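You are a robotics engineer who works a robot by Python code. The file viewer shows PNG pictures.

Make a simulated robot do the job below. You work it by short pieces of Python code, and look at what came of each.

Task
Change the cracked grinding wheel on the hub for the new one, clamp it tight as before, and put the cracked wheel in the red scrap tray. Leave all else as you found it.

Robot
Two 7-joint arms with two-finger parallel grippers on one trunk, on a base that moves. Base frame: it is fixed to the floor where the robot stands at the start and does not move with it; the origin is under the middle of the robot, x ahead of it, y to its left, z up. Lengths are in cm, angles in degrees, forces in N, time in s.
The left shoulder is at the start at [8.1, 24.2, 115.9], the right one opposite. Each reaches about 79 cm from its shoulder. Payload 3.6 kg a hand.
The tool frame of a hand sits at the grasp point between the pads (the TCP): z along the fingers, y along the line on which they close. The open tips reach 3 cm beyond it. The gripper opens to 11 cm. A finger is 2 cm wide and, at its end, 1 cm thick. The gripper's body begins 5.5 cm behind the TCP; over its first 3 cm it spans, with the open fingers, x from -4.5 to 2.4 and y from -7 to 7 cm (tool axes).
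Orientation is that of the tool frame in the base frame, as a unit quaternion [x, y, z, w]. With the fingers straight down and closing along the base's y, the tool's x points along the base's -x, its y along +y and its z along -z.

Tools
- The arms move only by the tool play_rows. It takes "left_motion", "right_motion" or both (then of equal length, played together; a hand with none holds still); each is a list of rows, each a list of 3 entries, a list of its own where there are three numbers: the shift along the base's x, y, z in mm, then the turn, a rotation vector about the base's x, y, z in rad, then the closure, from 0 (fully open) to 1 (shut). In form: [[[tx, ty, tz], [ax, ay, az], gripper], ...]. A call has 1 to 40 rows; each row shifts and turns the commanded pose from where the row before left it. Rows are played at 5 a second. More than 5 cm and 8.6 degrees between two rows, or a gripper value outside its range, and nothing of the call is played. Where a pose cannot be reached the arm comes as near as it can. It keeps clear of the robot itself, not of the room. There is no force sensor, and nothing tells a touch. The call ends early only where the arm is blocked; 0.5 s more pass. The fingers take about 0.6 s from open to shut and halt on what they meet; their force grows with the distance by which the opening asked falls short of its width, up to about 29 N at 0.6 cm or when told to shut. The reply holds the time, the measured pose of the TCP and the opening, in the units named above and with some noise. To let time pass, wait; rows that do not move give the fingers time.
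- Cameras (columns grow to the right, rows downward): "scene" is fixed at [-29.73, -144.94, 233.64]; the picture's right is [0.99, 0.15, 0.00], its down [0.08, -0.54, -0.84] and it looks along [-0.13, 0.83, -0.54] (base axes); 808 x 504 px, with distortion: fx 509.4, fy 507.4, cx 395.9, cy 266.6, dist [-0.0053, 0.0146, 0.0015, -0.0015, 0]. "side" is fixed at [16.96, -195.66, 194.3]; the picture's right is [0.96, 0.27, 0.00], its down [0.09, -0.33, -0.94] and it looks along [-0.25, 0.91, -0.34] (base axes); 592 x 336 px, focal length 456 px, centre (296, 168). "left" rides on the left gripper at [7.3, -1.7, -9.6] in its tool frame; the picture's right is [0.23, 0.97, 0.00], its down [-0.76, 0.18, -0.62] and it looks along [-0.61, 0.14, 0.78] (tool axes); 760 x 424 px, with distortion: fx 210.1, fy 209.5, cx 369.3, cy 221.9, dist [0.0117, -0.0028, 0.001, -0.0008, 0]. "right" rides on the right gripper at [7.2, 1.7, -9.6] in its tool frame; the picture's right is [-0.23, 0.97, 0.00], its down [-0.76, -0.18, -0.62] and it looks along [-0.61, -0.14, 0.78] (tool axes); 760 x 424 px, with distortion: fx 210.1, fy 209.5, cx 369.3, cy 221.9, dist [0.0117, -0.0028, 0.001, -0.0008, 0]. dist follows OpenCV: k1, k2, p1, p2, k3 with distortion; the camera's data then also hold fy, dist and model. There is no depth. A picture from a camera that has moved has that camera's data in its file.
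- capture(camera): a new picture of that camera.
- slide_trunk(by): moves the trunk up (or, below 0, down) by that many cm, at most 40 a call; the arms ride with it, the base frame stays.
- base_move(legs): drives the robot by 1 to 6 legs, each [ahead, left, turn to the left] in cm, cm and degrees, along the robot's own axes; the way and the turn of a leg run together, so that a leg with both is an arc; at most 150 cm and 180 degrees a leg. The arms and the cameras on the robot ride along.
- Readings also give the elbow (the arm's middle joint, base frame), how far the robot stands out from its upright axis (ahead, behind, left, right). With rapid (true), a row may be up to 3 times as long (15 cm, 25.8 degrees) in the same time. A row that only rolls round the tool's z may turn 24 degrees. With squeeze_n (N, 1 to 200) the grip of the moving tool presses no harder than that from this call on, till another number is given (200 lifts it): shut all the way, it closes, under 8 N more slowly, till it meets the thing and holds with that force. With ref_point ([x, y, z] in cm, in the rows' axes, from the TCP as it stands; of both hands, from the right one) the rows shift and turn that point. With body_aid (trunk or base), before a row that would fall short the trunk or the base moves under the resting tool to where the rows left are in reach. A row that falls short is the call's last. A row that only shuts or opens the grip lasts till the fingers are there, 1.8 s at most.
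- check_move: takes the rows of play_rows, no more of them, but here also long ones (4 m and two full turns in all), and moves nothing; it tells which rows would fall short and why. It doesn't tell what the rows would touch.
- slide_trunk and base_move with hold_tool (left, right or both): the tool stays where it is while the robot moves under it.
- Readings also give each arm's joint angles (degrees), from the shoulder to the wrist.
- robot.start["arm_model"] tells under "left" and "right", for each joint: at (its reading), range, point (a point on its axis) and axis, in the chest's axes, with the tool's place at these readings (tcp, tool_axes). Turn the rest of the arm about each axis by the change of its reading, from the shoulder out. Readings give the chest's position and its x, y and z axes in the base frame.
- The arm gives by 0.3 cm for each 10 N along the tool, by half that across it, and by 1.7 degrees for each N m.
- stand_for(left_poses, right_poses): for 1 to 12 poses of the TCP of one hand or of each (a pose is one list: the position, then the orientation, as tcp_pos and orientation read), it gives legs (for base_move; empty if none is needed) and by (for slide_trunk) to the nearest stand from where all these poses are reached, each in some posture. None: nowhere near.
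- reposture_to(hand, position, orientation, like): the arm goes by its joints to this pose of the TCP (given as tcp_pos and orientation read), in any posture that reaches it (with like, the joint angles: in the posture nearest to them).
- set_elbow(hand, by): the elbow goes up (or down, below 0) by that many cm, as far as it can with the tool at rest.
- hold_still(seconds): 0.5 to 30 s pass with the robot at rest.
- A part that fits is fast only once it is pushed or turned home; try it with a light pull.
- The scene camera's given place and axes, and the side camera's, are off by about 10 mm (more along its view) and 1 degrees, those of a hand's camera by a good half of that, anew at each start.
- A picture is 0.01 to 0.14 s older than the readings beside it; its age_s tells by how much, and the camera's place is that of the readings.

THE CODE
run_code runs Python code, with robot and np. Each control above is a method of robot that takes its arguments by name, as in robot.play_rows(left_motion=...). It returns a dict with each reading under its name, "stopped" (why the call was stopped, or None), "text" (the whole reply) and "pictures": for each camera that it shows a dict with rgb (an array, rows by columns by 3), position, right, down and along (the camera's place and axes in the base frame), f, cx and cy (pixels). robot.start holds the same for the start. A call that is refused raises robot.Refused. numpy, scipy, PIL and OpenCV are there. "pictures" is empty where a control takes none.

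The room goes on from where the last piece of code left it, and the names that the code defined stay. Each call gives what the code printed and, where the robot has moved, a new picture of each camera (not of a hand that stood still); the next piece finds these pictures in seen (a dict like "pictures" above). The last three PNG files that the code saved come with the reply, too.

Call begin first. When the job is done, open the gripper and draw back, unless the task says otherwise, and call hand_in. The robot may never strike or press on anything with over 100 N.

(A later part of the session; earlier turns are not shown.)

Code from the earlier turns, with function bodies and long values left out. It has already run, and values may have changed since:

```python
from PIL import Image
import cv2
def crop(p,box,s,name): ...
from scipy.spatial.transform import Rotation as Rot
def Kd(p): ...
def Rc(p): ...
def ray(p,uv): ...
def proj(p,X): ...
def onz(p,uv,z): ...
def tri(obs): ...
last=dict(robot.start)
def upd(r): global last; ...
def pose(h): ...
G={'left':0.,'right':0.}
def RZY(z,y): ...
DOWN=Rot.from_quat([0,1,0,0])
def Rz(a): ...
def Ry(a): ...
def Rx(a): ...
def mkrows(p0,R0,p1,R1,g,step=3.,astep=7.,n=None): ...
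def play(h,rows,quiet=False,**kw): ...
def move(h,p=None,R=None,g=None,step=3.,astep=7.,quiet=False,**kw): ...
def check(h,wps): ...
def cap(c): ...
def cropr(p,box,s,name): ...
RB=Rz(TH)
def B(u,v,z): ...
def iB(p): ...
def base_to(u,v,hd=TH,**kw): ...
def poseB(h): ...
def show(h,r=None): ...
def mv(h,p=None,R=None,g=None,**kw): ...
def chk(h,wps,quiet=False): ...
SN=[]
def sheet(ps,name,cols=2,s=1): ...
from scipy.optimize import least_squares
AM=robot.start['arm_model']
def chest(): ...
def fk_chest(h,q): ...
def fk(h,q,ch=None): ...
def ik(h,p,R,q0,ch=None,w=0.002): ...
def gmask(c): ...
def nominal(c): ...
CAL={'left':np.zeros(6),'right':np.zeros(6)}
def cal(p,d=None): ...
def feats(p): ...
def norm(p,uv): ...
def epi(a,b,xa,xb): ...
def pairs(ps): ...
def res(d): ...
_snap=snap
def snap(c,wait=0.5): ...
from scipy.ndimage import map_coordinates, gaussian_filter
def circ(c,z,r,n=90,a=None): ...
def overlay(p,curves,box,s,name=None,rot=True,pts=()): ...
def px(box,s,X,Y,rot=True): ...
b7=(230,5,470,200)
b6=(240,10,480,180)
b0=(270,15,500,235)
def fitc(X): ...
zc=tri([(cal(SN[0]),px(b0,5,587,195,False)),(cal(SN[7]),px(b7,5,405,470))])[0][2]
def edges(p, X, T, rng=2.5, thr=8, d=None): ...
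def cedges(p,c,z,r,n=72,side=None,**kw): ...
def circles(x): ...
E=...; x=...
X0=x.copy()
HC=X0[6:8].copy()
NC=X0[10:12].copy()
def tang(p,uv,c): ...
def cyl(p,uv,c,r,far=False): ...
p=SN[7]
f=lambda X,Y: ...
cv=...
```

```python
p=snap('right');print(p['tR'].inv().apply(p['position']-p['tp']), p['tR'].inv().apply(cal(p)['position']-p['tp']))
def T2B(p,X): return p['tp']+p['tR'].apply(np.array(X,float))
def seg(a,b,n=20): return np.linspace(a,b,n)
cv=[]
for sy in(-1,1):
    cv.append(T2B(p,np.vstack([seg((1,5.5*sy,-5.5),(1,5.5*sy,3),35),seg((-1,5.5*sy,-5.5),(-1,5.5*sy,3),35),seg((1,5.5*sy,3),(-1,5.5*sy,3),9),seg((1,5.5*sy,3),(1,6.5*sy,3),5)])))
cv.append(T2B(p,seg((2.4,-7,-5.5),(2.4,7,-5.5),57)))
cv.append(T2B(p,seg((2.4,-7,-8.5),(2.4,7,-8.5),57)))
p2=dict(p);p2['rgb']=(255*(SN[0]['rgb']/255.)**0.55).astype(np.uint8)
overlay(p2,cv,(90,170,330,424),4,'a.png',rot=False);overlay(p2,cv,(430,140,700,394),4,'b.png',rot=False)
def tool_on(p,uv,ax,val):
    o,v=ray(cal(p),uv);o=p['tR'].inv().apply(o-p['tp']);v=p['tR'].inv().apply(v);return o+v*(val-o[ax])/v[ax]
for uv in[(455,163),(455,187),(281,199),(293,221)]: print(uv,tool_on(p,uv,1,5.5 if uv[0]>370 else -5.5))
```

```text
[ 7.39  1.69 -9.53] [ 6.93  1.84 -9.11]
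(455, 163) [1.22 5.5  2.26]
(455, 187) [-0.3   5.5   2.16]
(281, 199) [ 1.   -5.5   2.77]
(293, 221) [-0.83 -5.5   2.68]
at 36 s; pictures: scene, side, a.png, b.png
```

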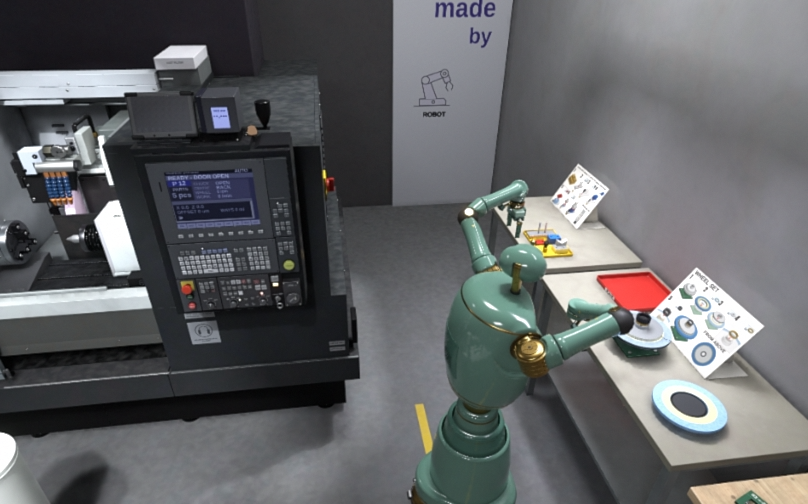

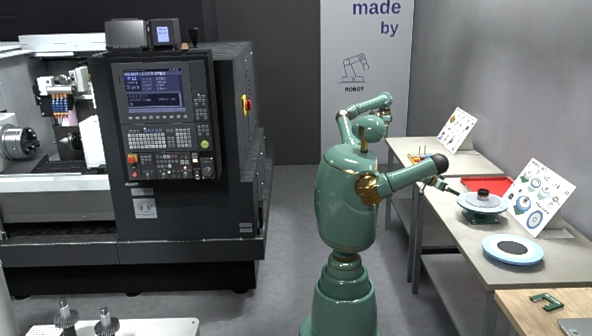

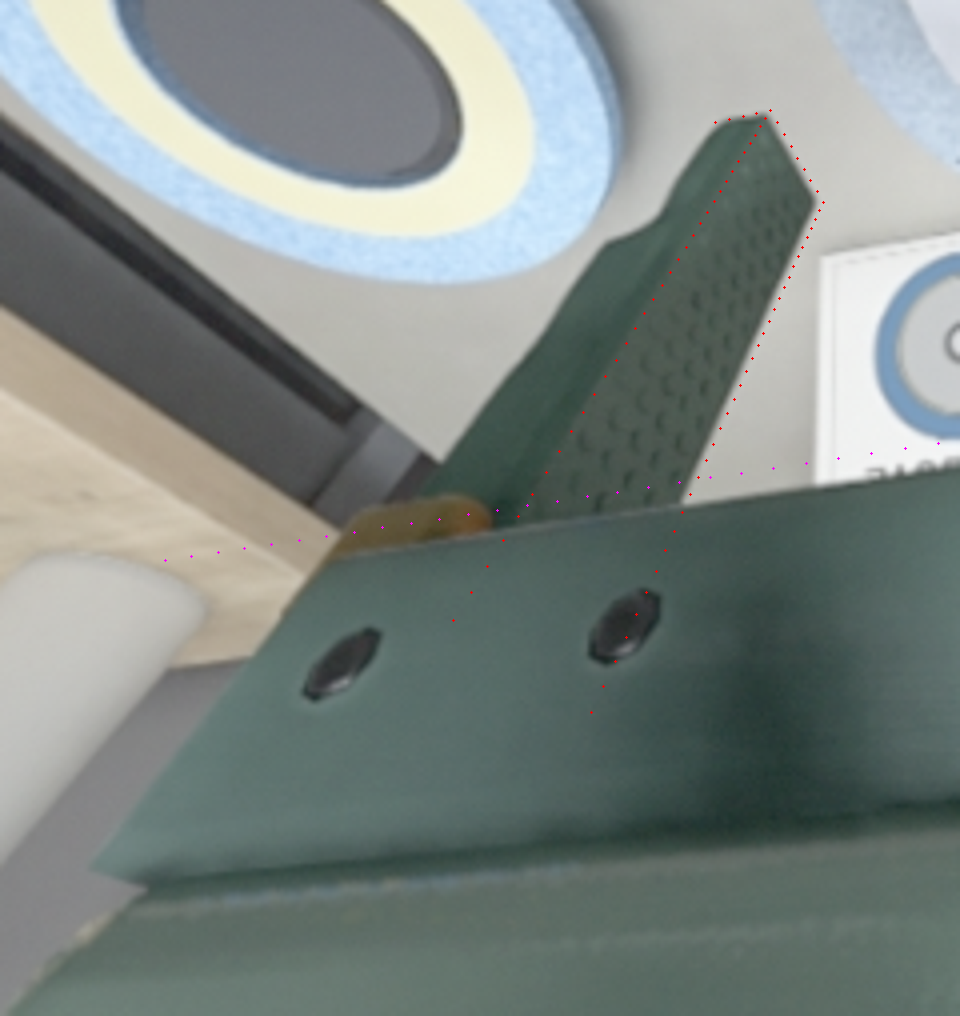

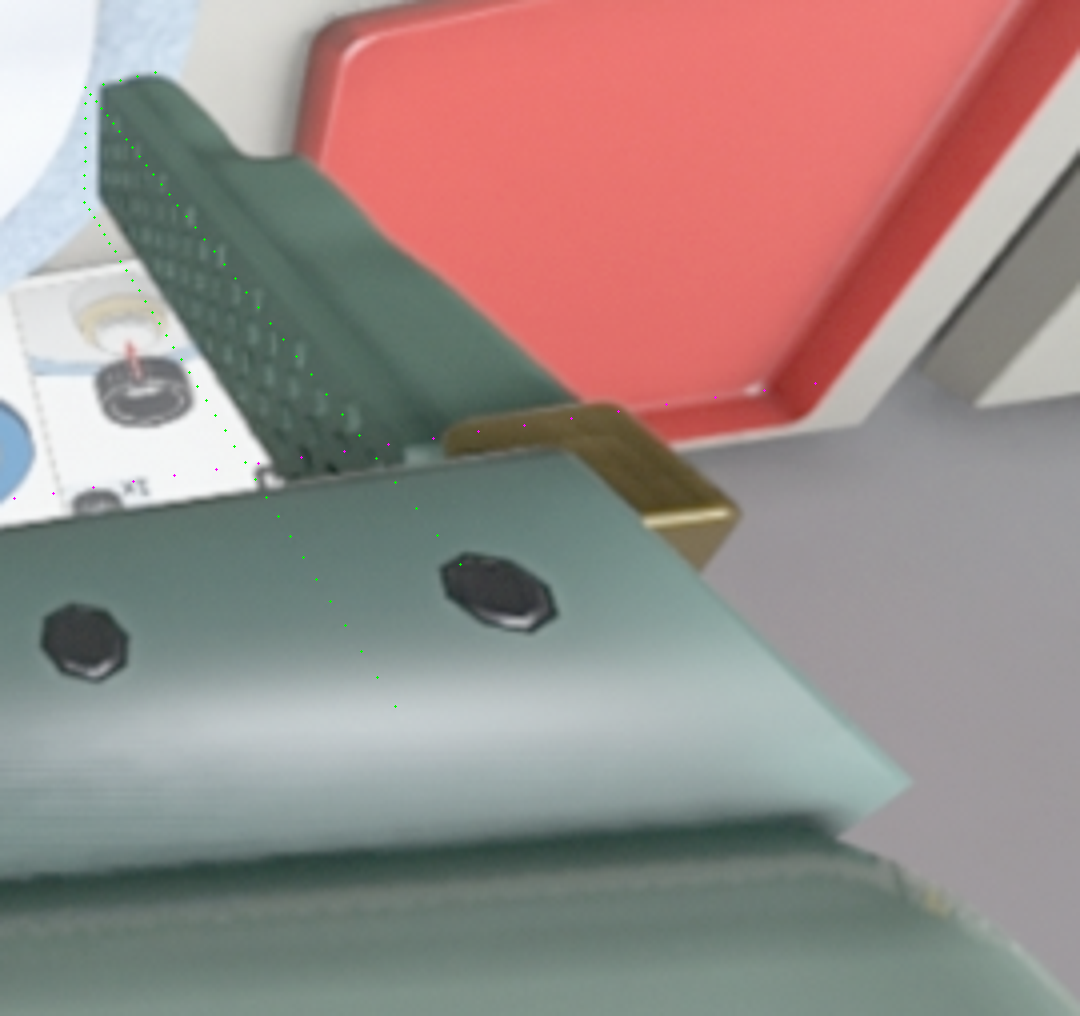

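```python
mv('right',(36,12,116),Rz(10)*Ry(-45)*DOWN)
base_to(0,30)
show('right');show('left')
ok=chk('left',[((45,70,115),DOWN),((60,50,104),Rz(20)*DOWN)])
ok2=chk('right',[((48,28,115),Rz(35)*Ry(-55)*DOWN)])
```

```text
right p [ 35.86  11.91 116.03] z [0.695, 0.123, -0.709] y [-0.174, 0.985, 0.001] w 10.99 J [139.4, 17.6, -104.4, 114.8, -126.3, 83.8, -111.9] t 38.5 
None [-8.37, 28.83, 15.9] [-0.15 30.02  0.  ]
right p [ 48.97  29.52 115.99] z [0.695, 0.12, -0.709] y [-0.169, 0.986, 0.001] w 10.99 J [139.4, 17.6, -104.4, 114.8, -126.3, 83.9, -111.9] t 41.2 
left p [ 30.22  91.96 120.13] z [0.0, 0.0, -1.0] y [0.003, 1.0, 0.0] w 10.99 J [34.6, 120.1, -17.1, 81.2, 163.4, -130.8, 31.0] t 41.2 
left hand would fall short: row 6 (row 6: joint 1, 2 at its end (1 is at the shoulder); short by 2.5 cm and 2.0 degrees; another posture of the arm reaches the last pose; with body_aid the robot looks for a place from which the rows are in reach)
every row is in reach
at 41 s; pictures: scene, right, left, side
```

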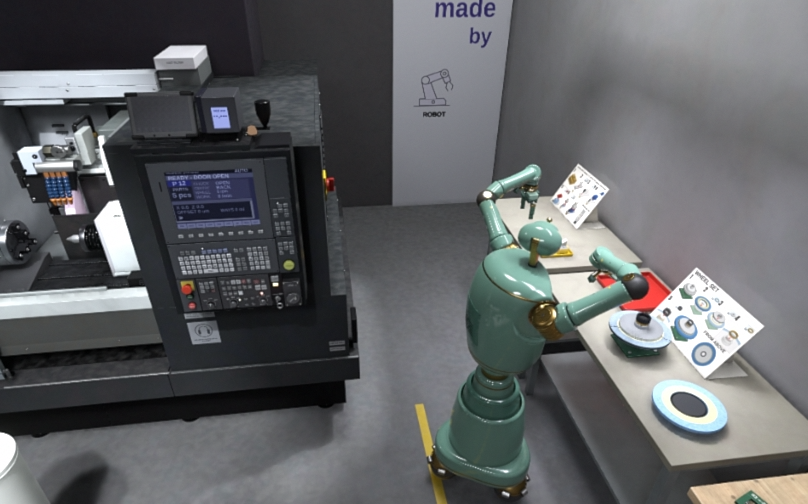

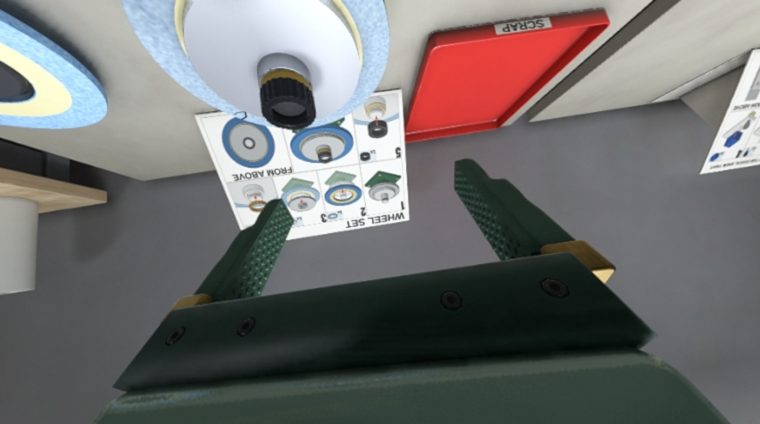

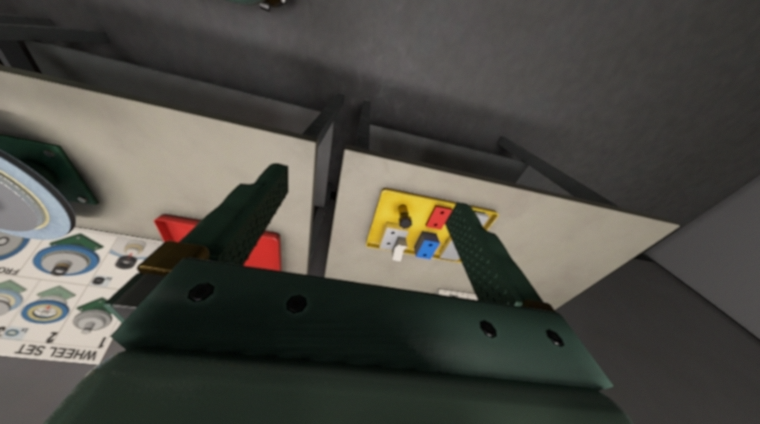

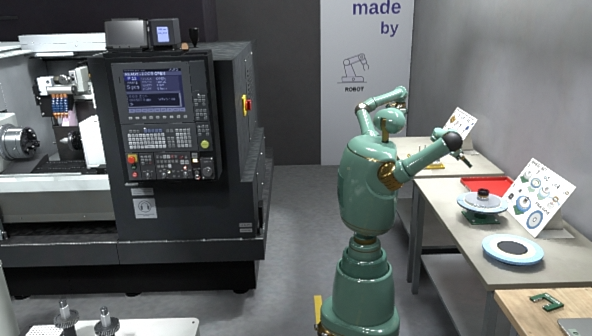

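```python
def chest_at(u,v,dz=0):
    c,A=chest();x,y,h=last['robot x, y, heading']
    return c-np.array([x,y,0])+B(u,v,dz),A
rng_=np.random.default_rng(0)
def margin(h,q):
    rg=np.array(AM[h]['range']);return np.minimum(q-rg[:,0],rg[:,1]-q).min()
def sols(h,p,R,ch=None,n=25):
    rg=np.array(AM[h]['range']);out=[]
    for i in range(n):
        q,e=ik(h,np.array(p,float),R,rg[:,0]+(rg[:,1]-rg[:,0])*(0.15+0.7*rng_.random(7)),ch,w=0.0005)
        if e<0.05: out.append((margin(h,q),q,fk(h,q,ch)[2][3]))
    out.sort(key=lambda t:-t[0]);return out
ch=chest_at(4,23)
for h,sg in(('left',1),('right',-1)):
    print(h)
    for m,q,e in sols(h,(59.6,23.2+13*sg,95),Rx(-55*sg)*DOWN,ch)[:10]: print(round(m),np.round(q),e)
print('down')
for h in('left','right'):
    print(h)
    for m,q,e in sols(h,(59.6,23.2,102),DOWN,ch)[:10]: print(round(m),np.round(q),e)
```

```text
left
43 [  49.   21.  -17.   84.  121. -115.   68.] [33.28 57.43 95.25]
41 [  52.   26.  -25.   84.  123. -106.   64.] [33.36 59.75 96.64]
38 [ 56.  33. -36.  84. 126. -95.  59.] [33.63 62.63 99.17]
27 [  47.    8.   -1.   84.  119. -137.   78.] [33.48 51.31 93.42]
22 [  47.    5.    2.   84.  119. -142.   81.] [33.58 50.08 93.32]
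17 [ 82.  45. -82.  84. 147. -65.  37.] [ 35.38  67.23 109.34]
6 [ 117.   34. -141.   84. -158.  -51.   -5.] [ 38.53  63.19 122.12]
1 [ 120.   32. -146.   84. -150.  -52.  -10.] [ 38.9   62.03 123.33]
0 [-61. 147.  37.  84.  -2.  52. 145.] [ 38.72  62.66 122.71]
0 [ 115.   36. -136.   84. -164.  -51.   -1.] [ 38.25  63.95 121.18]
right
41 [  53.   28.  -29.   83.  123. -102.   62.] [ 33.48 -14.55  97.46]
41 [  49.   18.  -14.   83.  119. -119.   70.] [33.3  -9.91 94.7 ]
39 [ 55.  30. -33.  83. 125. -98.  60.] [ 33.58 -15.57  98.36]
35 [ 61.  36. -46.  83. 129. -87.  55.] [ 33.97 -17.95 101.14]
33 [ 63.  38. -51.  83. 131. -84.  52.] [ 34.15 -18.67 102.27]
29 [ 68.  41. -59.  83. 135. -78.  49.] [ 34.46 -19.6  104.11]
26 [ 72.  42. -66.  83. 138. -74.  45.] [ 34.76 -20.23 105.77]
19 [ 81.  44. -79.  83. 145. -67.  39.] [ 35.33 -20.89 108.68]
17 [ 82.  44. -82.  83. 147. -65.  37.] [ 35.44 -20.95 109.21]
15 [ 85.  45. -86.  83. 149. -63.  35.] [ 35.64 -21.03 110.19]
down
left
28 [ 106.    5.  -91.   67.  133. -113.   99.] [ 43.41  47.15 119.53]
28 [ 103.    5.  -86.   67.  131. -118.  101.] [ 43.53  47.11 118.13]
28 [  99.    5.  -79.   67.  129. -124.  105.] [ 43.6   46.89 116.47]
27 [  96.    4.  -74.   67.  127. -129.  108.] [ 43.58  46.58 115.09]
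27 [  95.    4.  -71.   67.  126. -132.  109.] [ 43.54  46.33 114.31]
26 [  94.    3.  -70.   67.  126. -133.  110.] [ 43.52  46.24 114.04]
26 [  94.    3.  -70.   67.  126. -134.  110.] [ 43.51  46.19 113.9 ]
26 [  93.    3.  -68.   67.  126. -136.  111.] [ 43.47  46.04 113.51]
25 [  91.    2.  -66.   67.  125. -139.  113.] [ 43.39  45.74 112.8 ]
25 [  91.    2.  -65.   67.  125. -139.  113.] [ 43.38  45.69 112.69]
right
27 [ 106.    4.  -91.   66.  133. -113.   98.] [ 43.29  -0.68 119.56]
27 [ 106.    4.  -91.   66.  133. -113.   98.] [ 43.29  -0.67 119.59]
27 [ 108.    4.  -95.   66.  135. -109.   96.] [ 43.17  -0.63 120.53]
27 [ 101.    4.  -83.   66.  129. -121.  103.] [ 43.46  -0.55 117.31]
27 [ 100.    4.  -80.   66.  129. -123.  104.] [ 43.48  -0.45 116.66]
27 [  99.    4.  -80.   66.  128. -123.  104.] [ 43.48  -0.42 116.52]
26 [  98.    3.  -77.   66.  127. -126.  106.] [ 43.47  -0.26 115.72]
26 [  97.    3.  -76.   66.  127. -127.  106.] [ 43.47  -0.22 115.58]
25 [  93.    2.  -69.   66.  125. -135.  110.] [ 43.36   0.36 113.75]
25 [  93.    2.  -68.   66.  125. -136.  111.] [ 43.34   0.44 113.54]
at 41 s; pictures: none, as the robot has not moved
```

```python
def repost(h,p,R,like):
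    q,e=ik(h,np.array(p,float),R,like);print('ik',np.round(q),round(e,3))
    r=upd(robot.reposture_to(hand=h,position=B(*p).tolist(),orientation=(RB*R).as_quat().tolist(),like=[float(a) for a in q]));show(h,r);return r
LK=[100,25,-85,100,130,-100,85]
repost('left',(40,72,118),Rx(-20)*DOWN,LK)
repost('right',(42,8,118),Rx(20)*DOWN,LK)
```

```text
ik [ 170.   77. -138.  101.  164. -121.   67.] 3.395
left p [ 40.05  72.07 117.98] z [0.002, -0.342, -0.94] y [0.001, 0.94, -0.342] w 10.99 J [9.8, 133.2, -4.5, 95.8, -57.5, 99.5, 148.2] t 46.4 
ik [ 124.   58.  -82.  109.  162. -116.   98.] 0.001
right p [ 41.95   7.92 117.98] z [-0.002, 0.34, -0.94] y [0.001, 0.94, 0.34] w 10.99 J [125.2, 58.2, -84.2, 109.5, 162.3, -115.2, 96.8] t 52.3
at 52 s; pictures: scene, right, left, side
```

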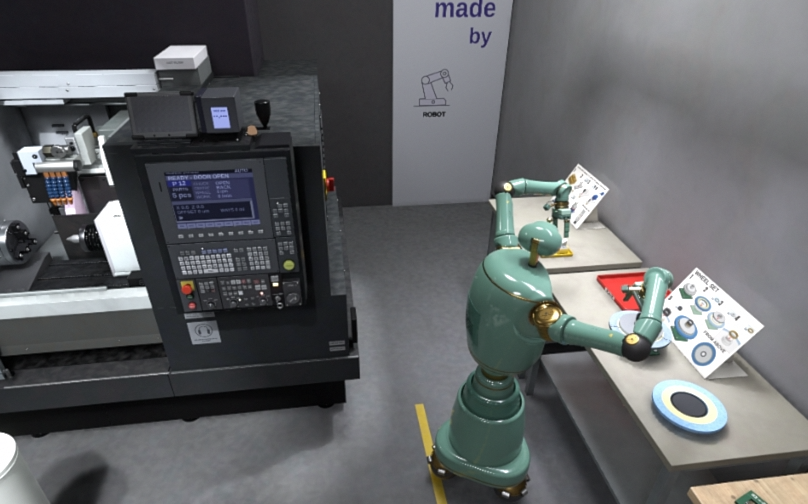

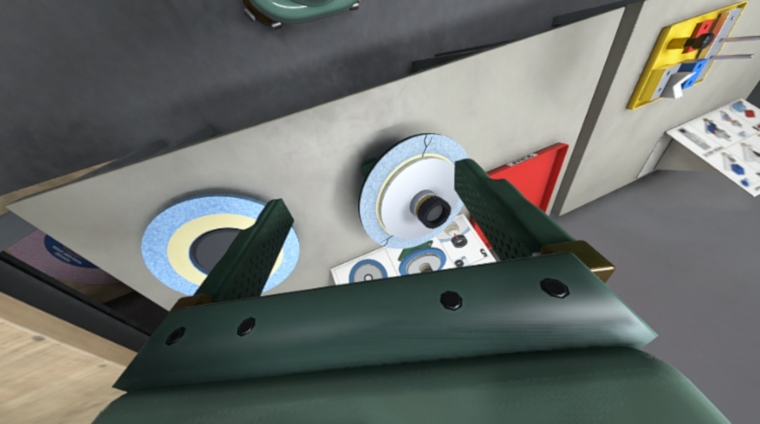

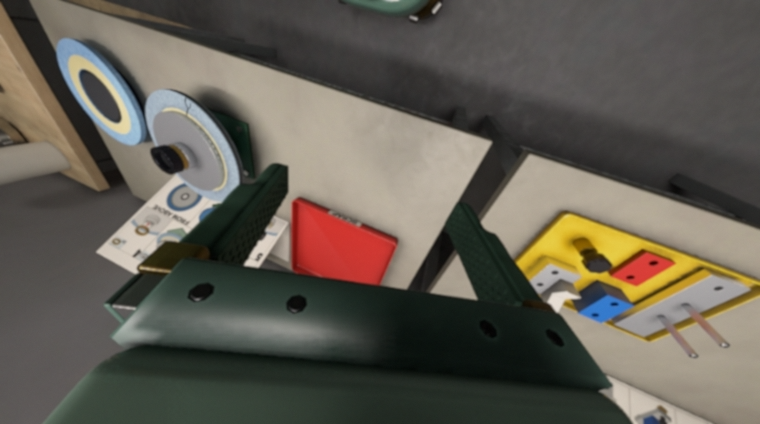

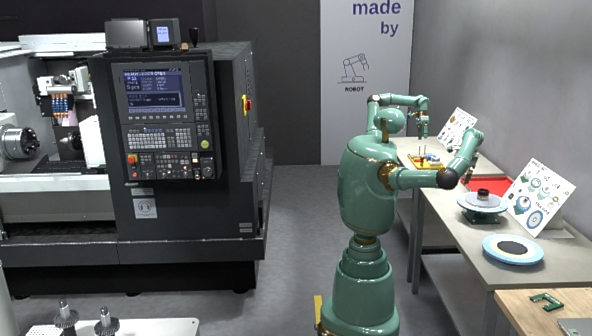

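```python
def repost(h,p,R,like):
    q,e=ik(h,np.array(p,float),R,like);print('ik',np.round(q),round(e,3))
    if e>0.05 or margin(h,q)<3: print('not moved');return None
    r=upd(robot.reposture_to(hand=h,position=B(*p).tolist(),orientation=(RB*R).as_quat().tolist(),like=[float(a) for a in q]));show(h,r);return r
try:
    repost('left',(44,54,117),Rx(-40)*DOWN,[90,45,-60,100,135,-100,80])
except robot.Refused as e: print(e)
```

```text
ik [  97.   64.  -57.  106.  161. -109.   86.] 0.0
left p [ 44.06  53.97 116.92] z [0.001, -0.644, -0.765] y [0.002, 0.765, -0.644] w 10.99 J [96.7, 64.4, -56.7, 106.2, 160.5, -108.7, 85.8] t 57.3
at 57 s; pictures: scene, left, side
```

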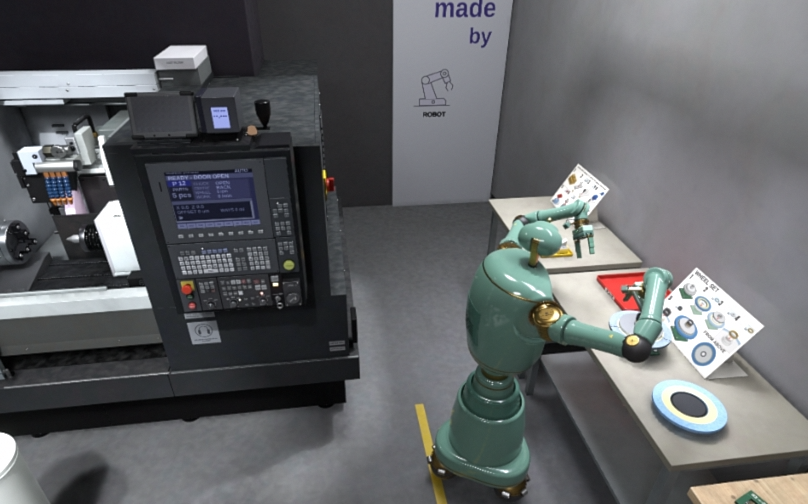

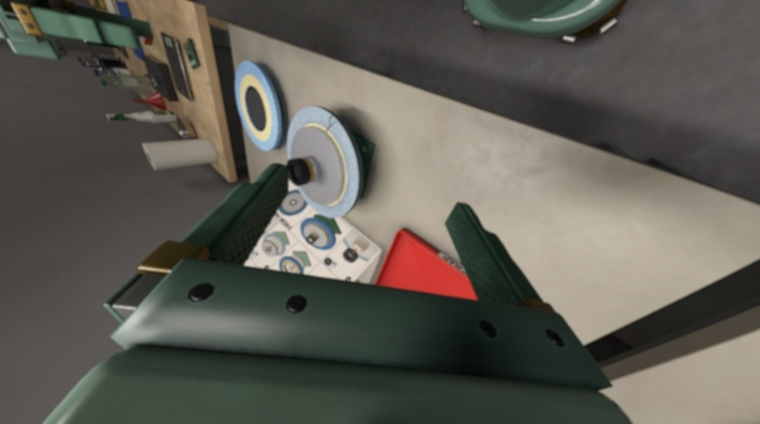

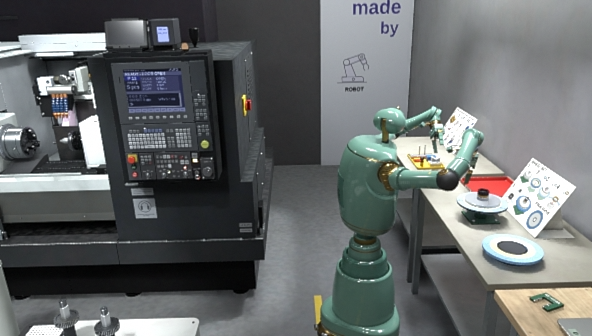

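```python
CL=[snap('left')]
for p,R in [((52,40,112),Rz(15)*Rx(-20)*DOWN),((57,34,112),Rz(-35)*Rx(-10)*DOWN),((56,36,112),Rz(-70)*Ry(-20)*DOWN),((52,40,110),Rz(-20)*Ry(-40)*DOWN),((58,44,106),Rx(-55)*DOWN)]:
    if chk('left',[(p,R)],True):
        mv('left',p,R);CL.append(snap('left'))
R=Rz(-5)*Rx(60)*DOWN
if chk('right',[((42,26,110),R)]):
    mv('right',(42,26,110),R)
a=snap('right')
sheet(CL,'a.png')
```

```text
left p [ 51.94  39.92 111.99] z [0.083, -0.33, -0.941] y [-0.248, 0.907, -0.34] w 10.99 J [106.6, 33.9, -74.3, 94.8, 136.7, -108.4, 113.8] t 60.3 
left p [ 56.88  34.   112.17] z [-0.096, -0.144, -0.985] y [0.57, 0.803, -0.173] w 10.99 J [107.9, 8.4, -73.6, 57.8, 147.6, -134.6, 68.0] t 62.9 
left p [ 55.95  36.17 111.84] z [0.115, -0.322, -0.94] y [0.939, 0.343, -0.003] w 10.99 J [92.6, 17.7, -52.2, 82.2, 128.7, -131.3, 37.9] t 65.0 
left p [ 52.03  39.99 110.06] z [0.607, -0.222, -0.763] y [0.341, 0.94, -0.002] w 10.99 J [84.4, 32.7, -55.7, 120.5, 96.6, -119.8, 93.8] t 67.5 
left p [ 58.    44.18 105.87] z [-0.005, -0.82, -0.572] y [0.001, 0.572, -0.82] w 10.99 J [71.2, 32.0, -37.3, 78.2, 135.8, -104.6, 69.7] t 70.4 
every row is in reach
right p [ 42.15  25.99 110.06] z [0.071, 0.864, -0.499] y [0.046, 0.497, 0.867] w 10.99 J [90.1, 50.6, -72.2, 124.8, 119.4, -50.7, 86.4] t 73.4
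at 74 s; pictures: scene, right, left, side, a.png
```

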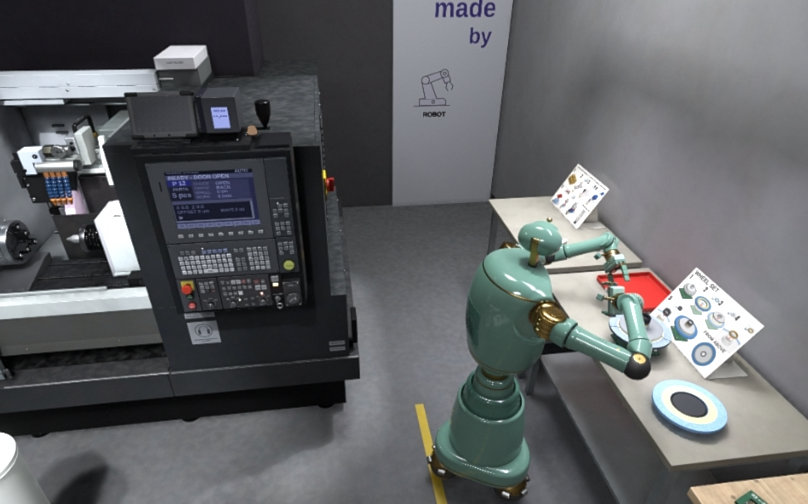

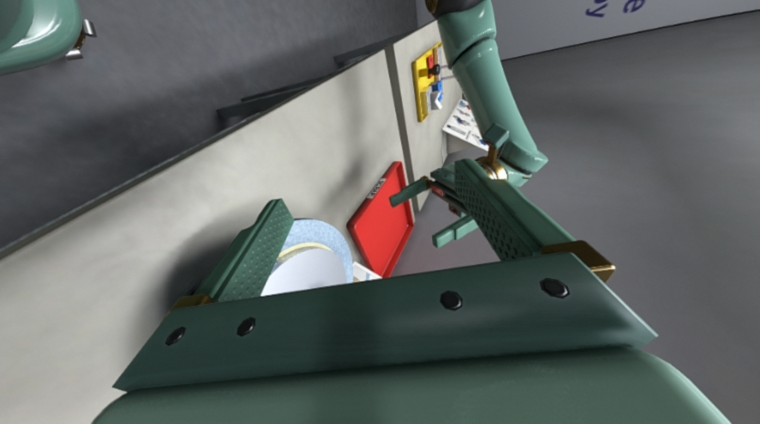

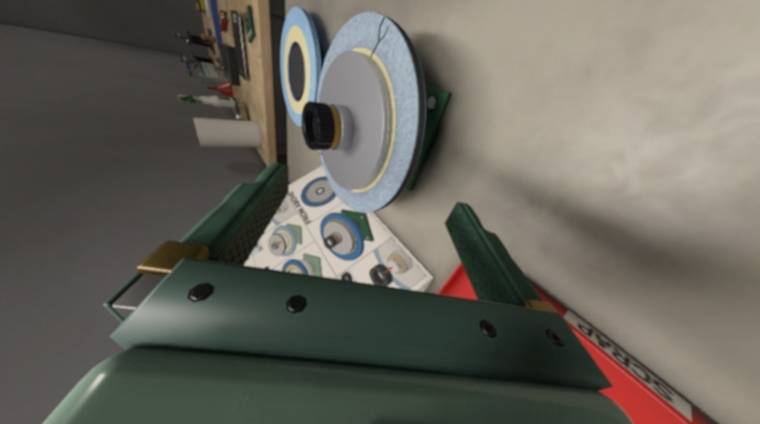

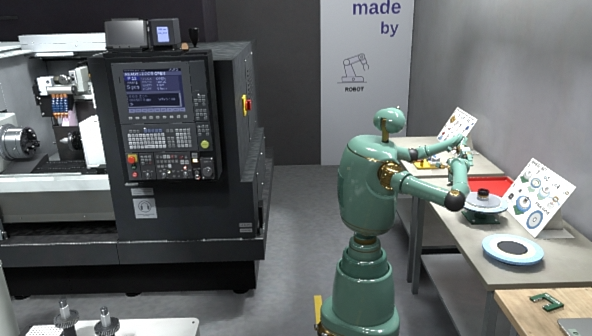

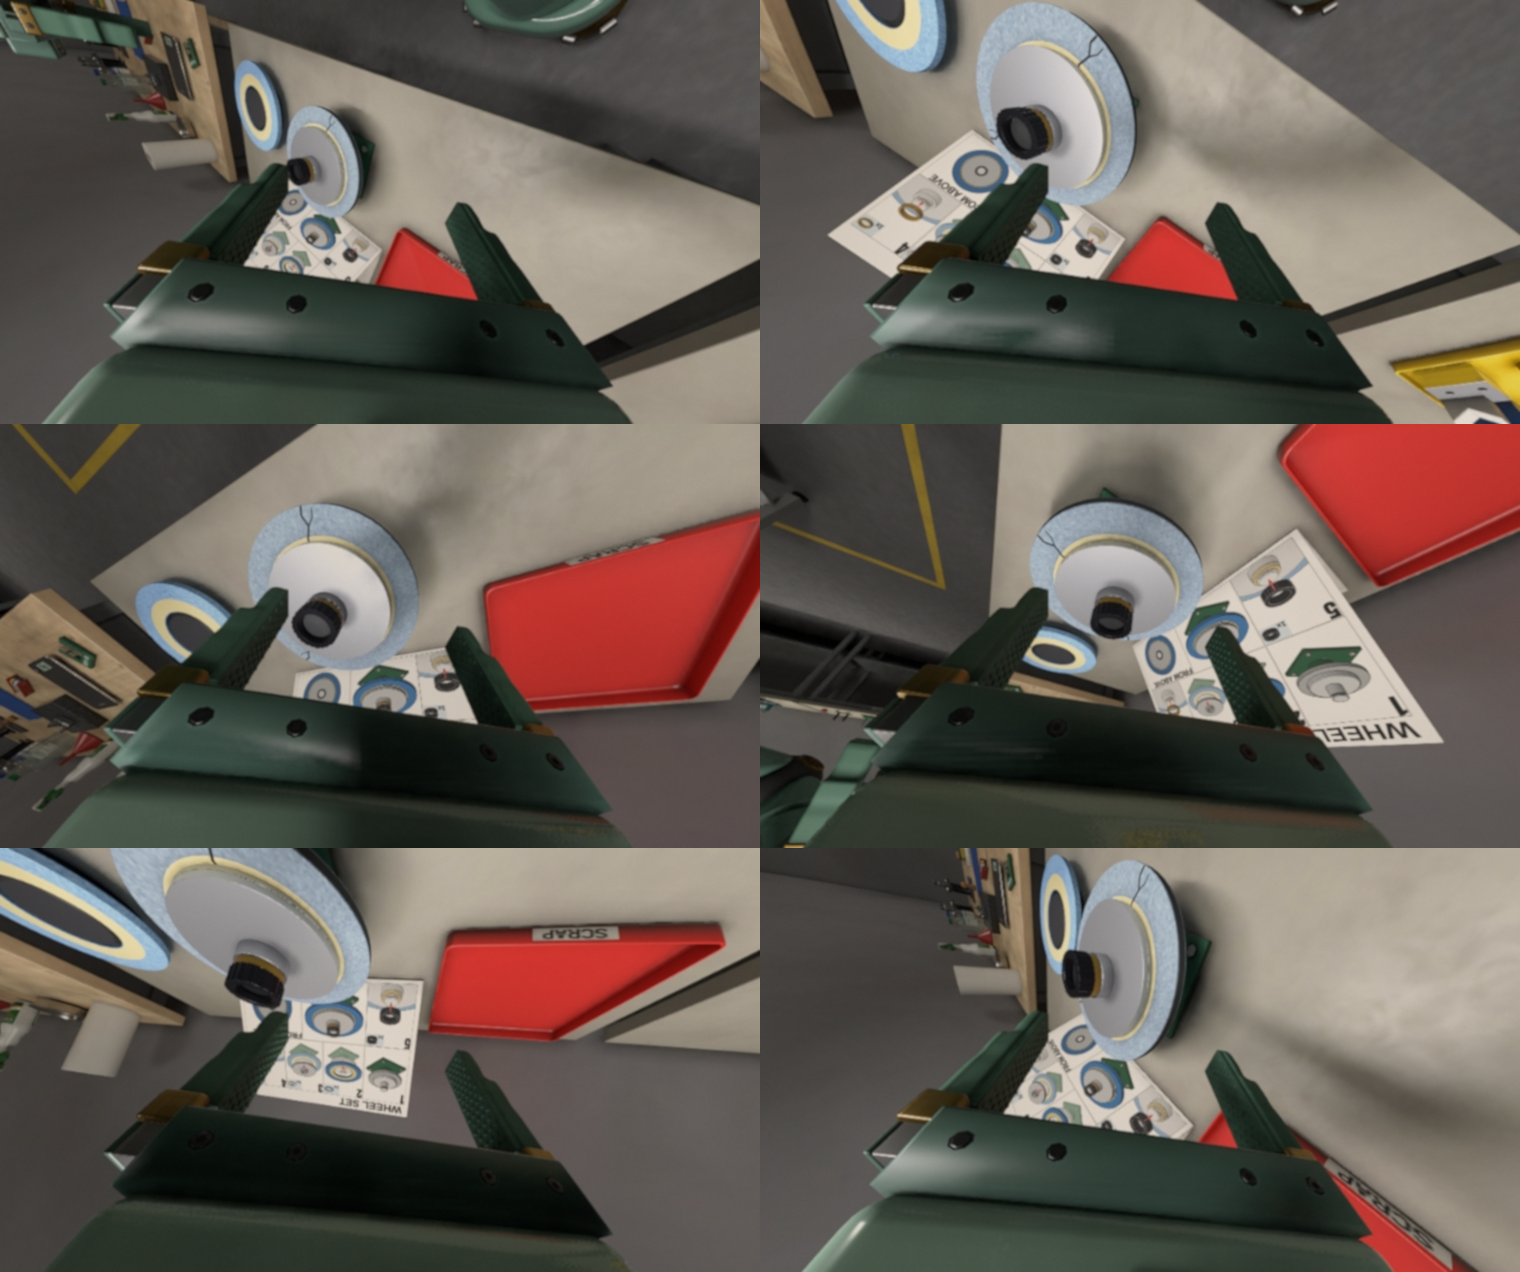

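```python
def calib(ps,cam,C,x0,PRs=None):
    x=x0.copy()
    for rng in [5,3,2,1.5]:
        E=[]
        for p in ps:
            for (c,z,r) in C:
                a,e,n=cedges(p,c,z,r,rng=rng,d=x,thr=10)
                if len(a)>5:E.append((p,(c,z,r),a,e,n))
        f=lambda x:np.concatenate([np.sum((proj(cal(p,x),circ(*k,a=a))-e)*n,1) for p,k,a,e,n in E]+[x*1.0]+([epi(cal(a,x),cal(b,x),xa,xb) for a,b,xa,xb in PRs] if PRs else []))
        s=least_squares(f,x,loss='cauchy',f_scale=0.5);x=s.x;print(x,np.median(abs(s.fun)))
    return x
PL=pairs(CL);print([(a['i'],b['i'],len(x)) for a,b,x,_ in PL])
s=least_squares(lambda d:np.concatenate([epi(cal(a,d),cal(b,d),xa,xb) for a,b,xa,xb in PL]+[d]),np.zeros(6),loss='soft_l1',f_scale=0.4);print(s.x)
CAL['left']=calib(CL,'left',circles(X0),s.x,PL)
for p in SN[8:]: print(p['cam'],p['tR'].inv().apply(p['position']-p['tp']))
R=Rz(-85)*Rx(-10)*DOWN
if chk('left',[((42,50,108),Rx(-30)*DOWN),((36,47,104),R)]):
    mv('left',(42,50,108),Rx(-30)*DOWN);mv('left',(36,47,104),R)
a=snap('right');snap('left');AL=poseB('left')
```

```text
[(9, 10, 10), (9, 11, 35), (9, 12, 14), (9, 13, 21), (9, 14, 48), (10, 11, 21), (10, 12, 29), (10, 13, 16), (10, 14, 18), (11, 12, 36), (11, 13, 12), (11, 14, 17), (12, 13, 42), (12, 14, 47), (13, 14, 44)]
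[ 0.12 -0.3   0.48  0.11 -0.81 -0.19]
[-0.01 -0.29  0.41  0.11 -0.62 -0.36] 0.3859261970412848
[-0.   -0.29  0.4   0.09 -0.63 -0.35] 0.34978221265661535
[ 0.   -0.29  0.4   0.09 -0.63 -0.35] 0.3660171127012503
[-0.   -0.29  0.39  0.09 -0.62 -0.34] 0.3570764961463262
right [ 7.39  1.69 -9.53]
left [ 7.18 -1.64 -9.61]
left [ 7.26 -1.64 -9.72]
left [ 7.27 -1.56 -9.44]
left [ 7.12 -1.66 -9.71]
left [ 7.06 -1.76 -9.5 ]
left [ 7.24 -1.9  -9.59]
right [ 7.27  1.78 -9.5 ]
every row is in reach
left p [ 42.04  49.8  108.09] z [0.002, -0.498, -0.867] y [-0.004, 0.867, -0.498] w 10.99 J [77.8, 57.7, -46.0, 119.9, 143.6, -111.5, 98.9] t 75.6 
left p [ 35.9   46.89 104.28] z [-0.175, -0.007, -0.985] y [0.981, 0.079, -0.175] w 10.99 J [96.2, 45.1, -72.3, 126.0, 155.6, -131.9, 46.7] t 78.5
at 80 s; pictures: scene, left, side
```

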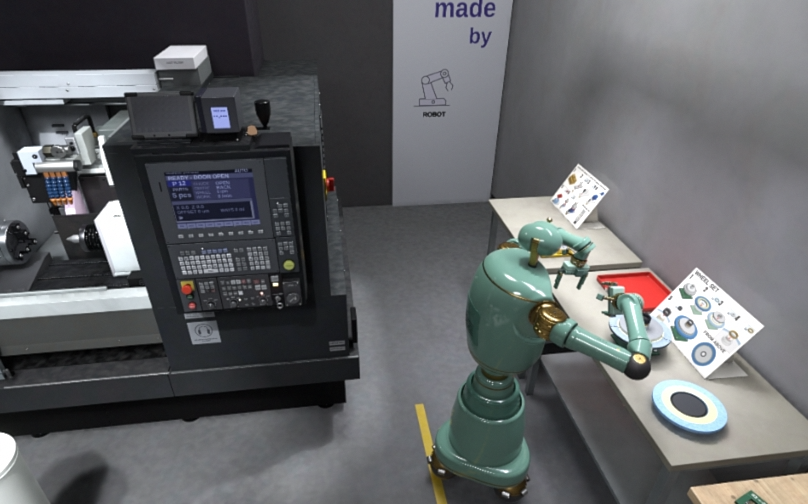

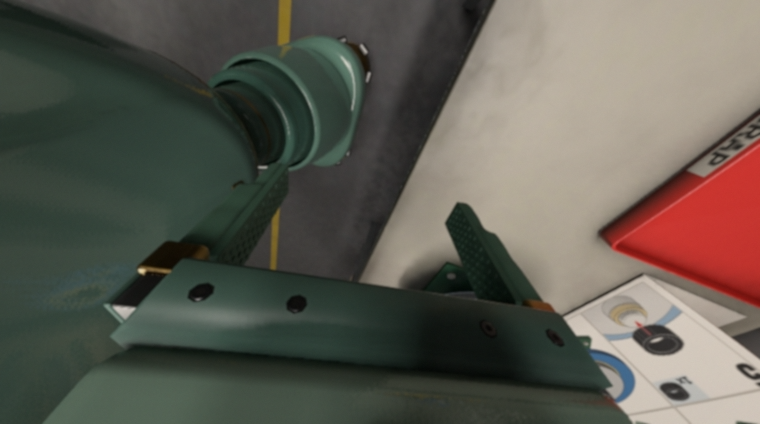

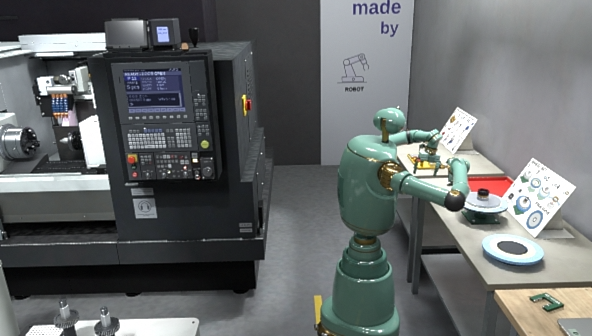

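```python
def rectify(p,tp,tR,x0,yr=(-10,10),zr=(-22,5),s=30):
    ys=np.arange(yr[0],yr[1],1/s);zs=np.arange(zr[0],zr[1],1/s);Y,Z=np.meshgrid(ys,zs)
    X=tp+tR.apply(np.c_[np.full(Y.size,x0),Y.ravel(),Z.ravel()])
    uv=proj(cal(p),X).reshape(*Y.shape,2).astype(np.float32)
    im=cv2.remap((255*(p['rgb']/255.)**0.7).astype(np.uint8),uv[...,0],uv[...,1],cv2.INTER_CUBIC)
    for y in range(yr[0],yr[1]+1):
        for z in range(zr[0],zr[1]+1):
            cv2.circle(im,(int((y-yr[0])*s),int((z-zr[0])*s)),2 if(y%5==0 and z%5==0) else 1,(255,0,0) if(y%5==0 and z%5==0) else (255,255,0),-1)
    return im
i1=rectify(a,*AL,0)
mv('left',g=0.75);b=snap('right')
i2=rectify(b,*AL,0)
Image.fromarray(np.hstack([i1,i2])).save('a.png');Image.fromarray(a['rgb']).save('b.png')
print(AL[1].inv().apply(a['position']-AL[0]))
```

```text
left p [ 36.01  46.9  103.99] z [-0.175, -0.013, -0.984] y [0.981, 0.083, -0.176] w 2.76 J [96.1, 45.2, -72.3, 125.8, 155.6, -131.9, 46.7] t 80.5 
[-27.34  -6.05 -11.32]
at 81 s; pictures: scene, left, side, a.png, b.png
```

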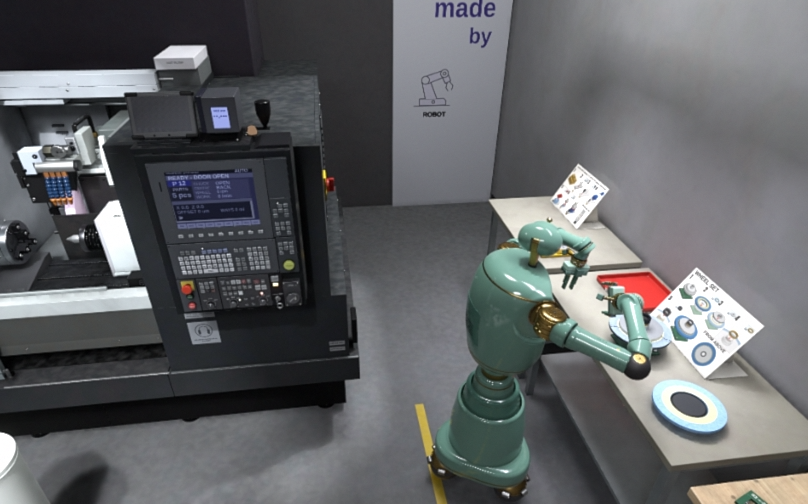

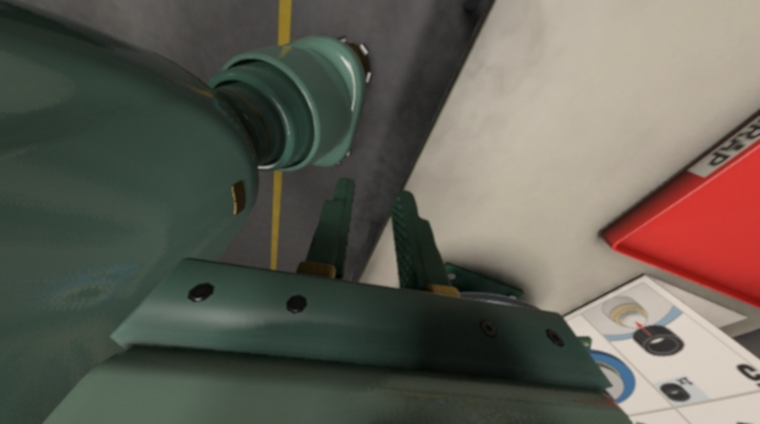

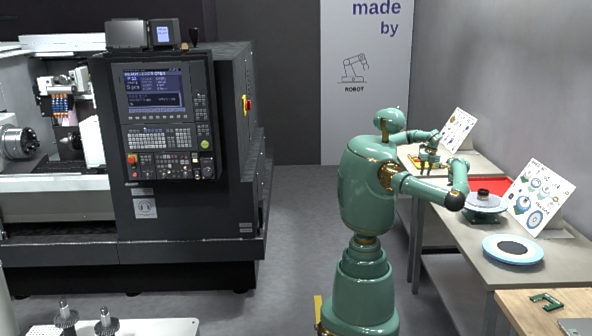

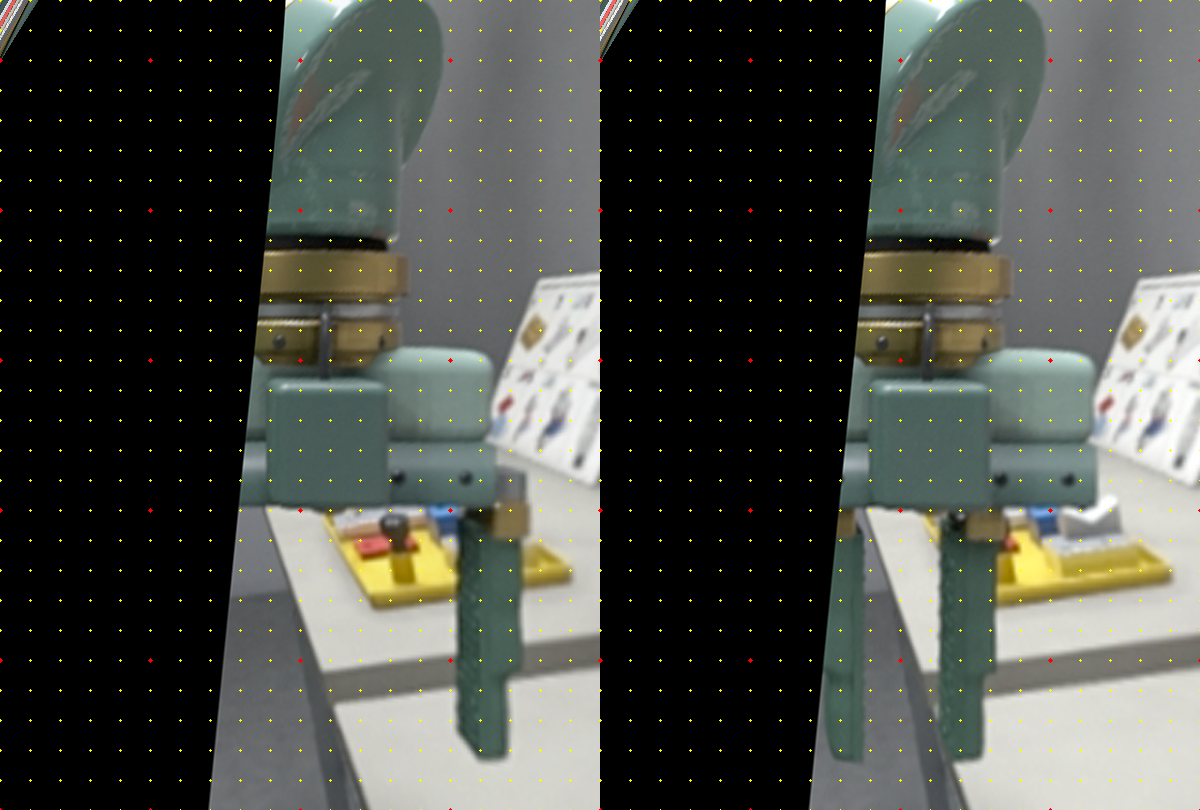

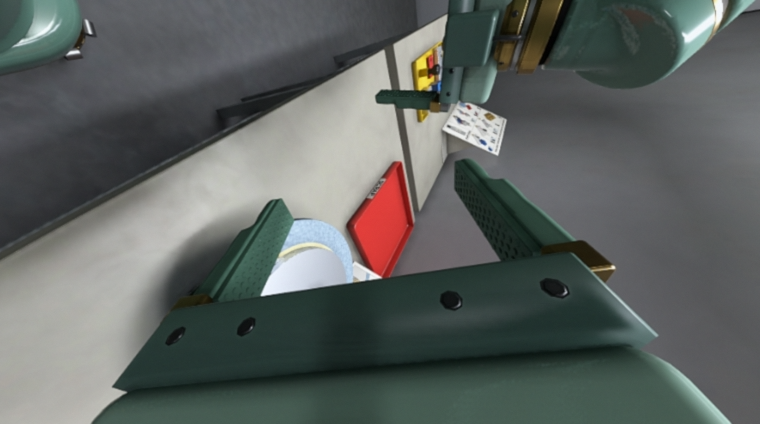

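```python
MOUNT={}
for h,sg in(('right',1),('left',-1)):
    r_=np.array([-0.228*sg,0.9737,0]);a_=np.array([-0.607,-0.142*sg,0.782]);a_/=np.linalg.norm(a_);r_-=a_*(a_@r_);r_/=np.linalg.norm(r_)
    MOUNT[h]=(np.array([7.25,1.7*sg,-9.6]),np.array([r_,np.cross(a_,r_),a_]).T)
def campose(p):
    t,M=MOUNT[p['cam']];R=Rot.from_matrix(Rc(p)@M.T);return p['position']-R.apply(t),R
def true(h,wait=0.5):
    p=snap(h,wait);return campose(p)
CMD={}
def sync(h):
    CMD[h]=true(h,1.0);print('sync',h,CMD[h][0],'reading',poseB(h)[0])
def rowsB(h,p=None,R=None,g=None,step=3.,astep=7.,n=None):
    p0,R0=CMD[h];p=p0 if p is None else np.array(p,float);R=R0 if R is None else R;g=G[h] if g is None else g
    rows=mkrows(B(*p0),RB*R0,B(*p),RB*R,g,step,astep,n);CMD[h]=(p,R);G[h]=g;return rows
def go(h,p=None,R=None,g=None,step=3.,astep=7.,n=None,quiet=False,check=True,**kw):
    old=CMD[h],G[h];rows=rowsB(h,p,R,g,step,astep,n)
    if check and len(rows)<=40:
        t=robot.check_move(**{h+'_motion':rows})['text']
        if 'every row' not in t:
            CMD[h],G[h]=old;raise RuntimeError(t)
    r=play(h,rows,quiet,**kw)
    if r['stopped']: raise RuntimeError(r['stopped'])
    return r
def err(h,wait=0.5):
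    p,R=true(h,wait);e=p-CMD[h][0];a=np.degrees((R*CMD[h][1].inv()).as_rotvec())
    print(h,'pose',p,'err',e,'rot',a,'| read-err',poseB(h)[0]-CMD[h][0],'w',last[h+'_grip_width']);return e,a
sync('left');sync('right')
go('left',(38,72,108),Rx(-30)*DOWN,g=0);err('left')
go('right',(50,20,112),Rx(20)*DOWN);err('right')
```

```text
sync left [ 36.02  47.04 104.09] reading [ 36.01  46.9  103.99]
sync right [ 42.11  26.12 110.1 ] reading [ 42.08  25.95 110.11]
left p [ 37.91  72.03 107.96] z [0.004, -0.496, -0.868] y [-0.002, 0.868, -0.496] w 11.02 J [92.0, 91.7, -67.3, 105.0, 162.8, -117.7, 59.0] t 86.1 
left pose [ 37.85  72.19 107.84] err [-0.15  0.19 -0.16] rot [ 0.11 -0.01  0.21] | read-err [-0.19 -0.   -0.01] w 11.02
right p [ 49.98  19.84 111.99] z [0.001, 0.342, -0.94] y [-0.004, 0.94, 0.342] w 10.99 J [115.0, 35.7, -86.3, 95.7, 144.1, -100.4, 92.8] t 88.1 
right pose [ 50.02  19.85 112.03] err [ 0.02 -0.15  0.03] rot [ 0.06 -0.26  0.13] | read-err [-0.07 -0.13 -0.02] w 10.99
at 89 s; pictures: scene, right, left, side
```

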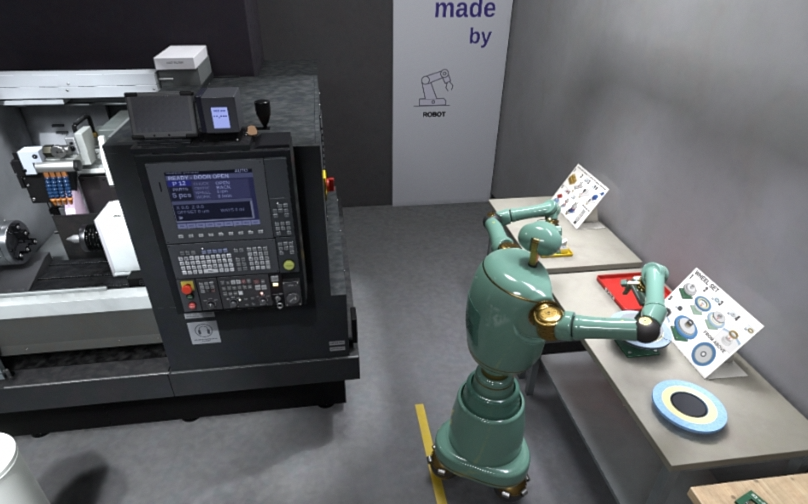

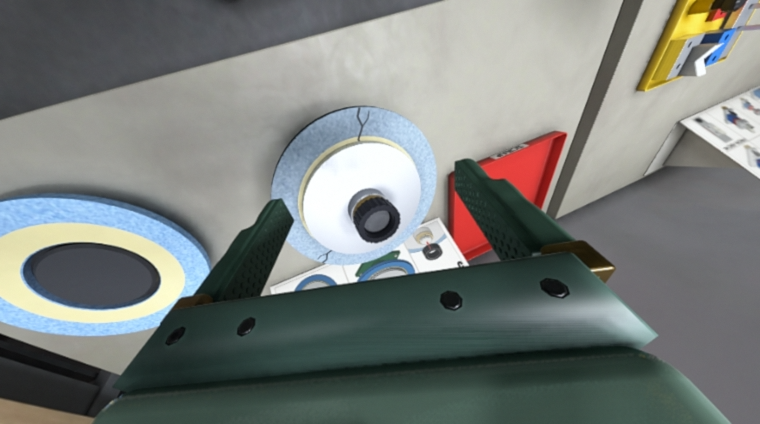

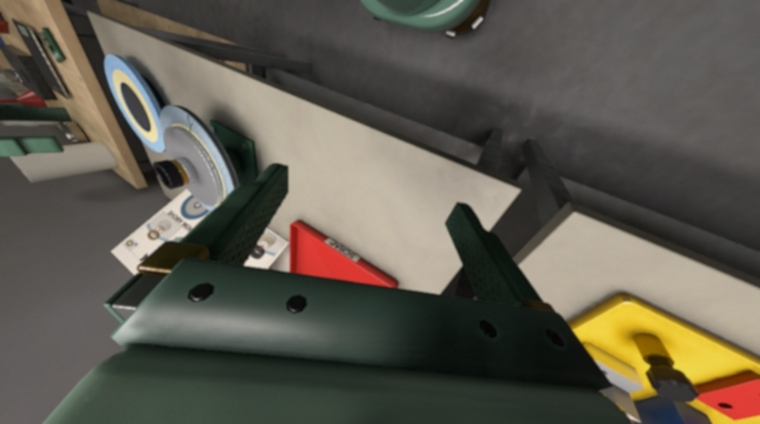

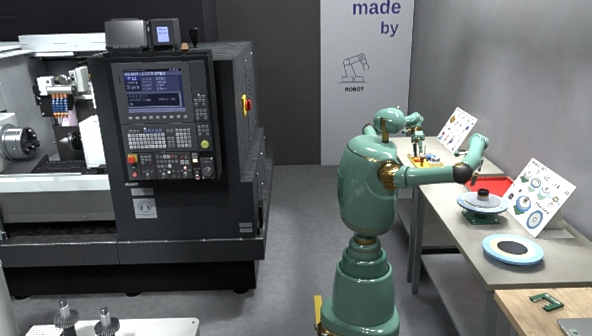

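```python
base_to(5,32)
sync('left');sync('right')
go('right',(*HC,109),DOWN)
go('right',None,Rz(-55)*DOWN,astep=15)
err('right')
rows=[[[0,0,0],[0,0,np.radians(15)],0] for i in range(22)]
print(robot.check_move(right_motion=rows)['text'])
```

```text
None [-3.67, 32.36, 15.6] [ 5.34 32.13  0.  ]
sync left [ 43.15  74.16 107.96] reading [ 43.07  74.14 107.91]
sync right [ 55.13  21.84 111.99] reading [ 55.19  21.93 111.95]
right p [ 59.64  23.4  108.92] z [-0.0, -0.002, -1.0] y [0.001, 1.0, -0.002] w 10.99 J [118.4, 19.1, -97.1, 78.4, 144.7, -113.6, 95.9] t 93.1 
right p [ 59.59  23.23 108.9 ] z [-0.001, -0.002, -1.0] y [0.819, 0.574, -0.002] w 10.99 J [127.0, 17.2, -110.8, 78.4, 149.8, -101.9, 141.3] t 94.4 
right pose [ 59.79  23.29 109.01] err [0.17 0.05 0.01] rot [0.04 0.17 0.09] | read-err [ 0.02  0.02 -0.06] w 10.99
every row is in reach
at 95 s; pictures: scene, right, left, side
```

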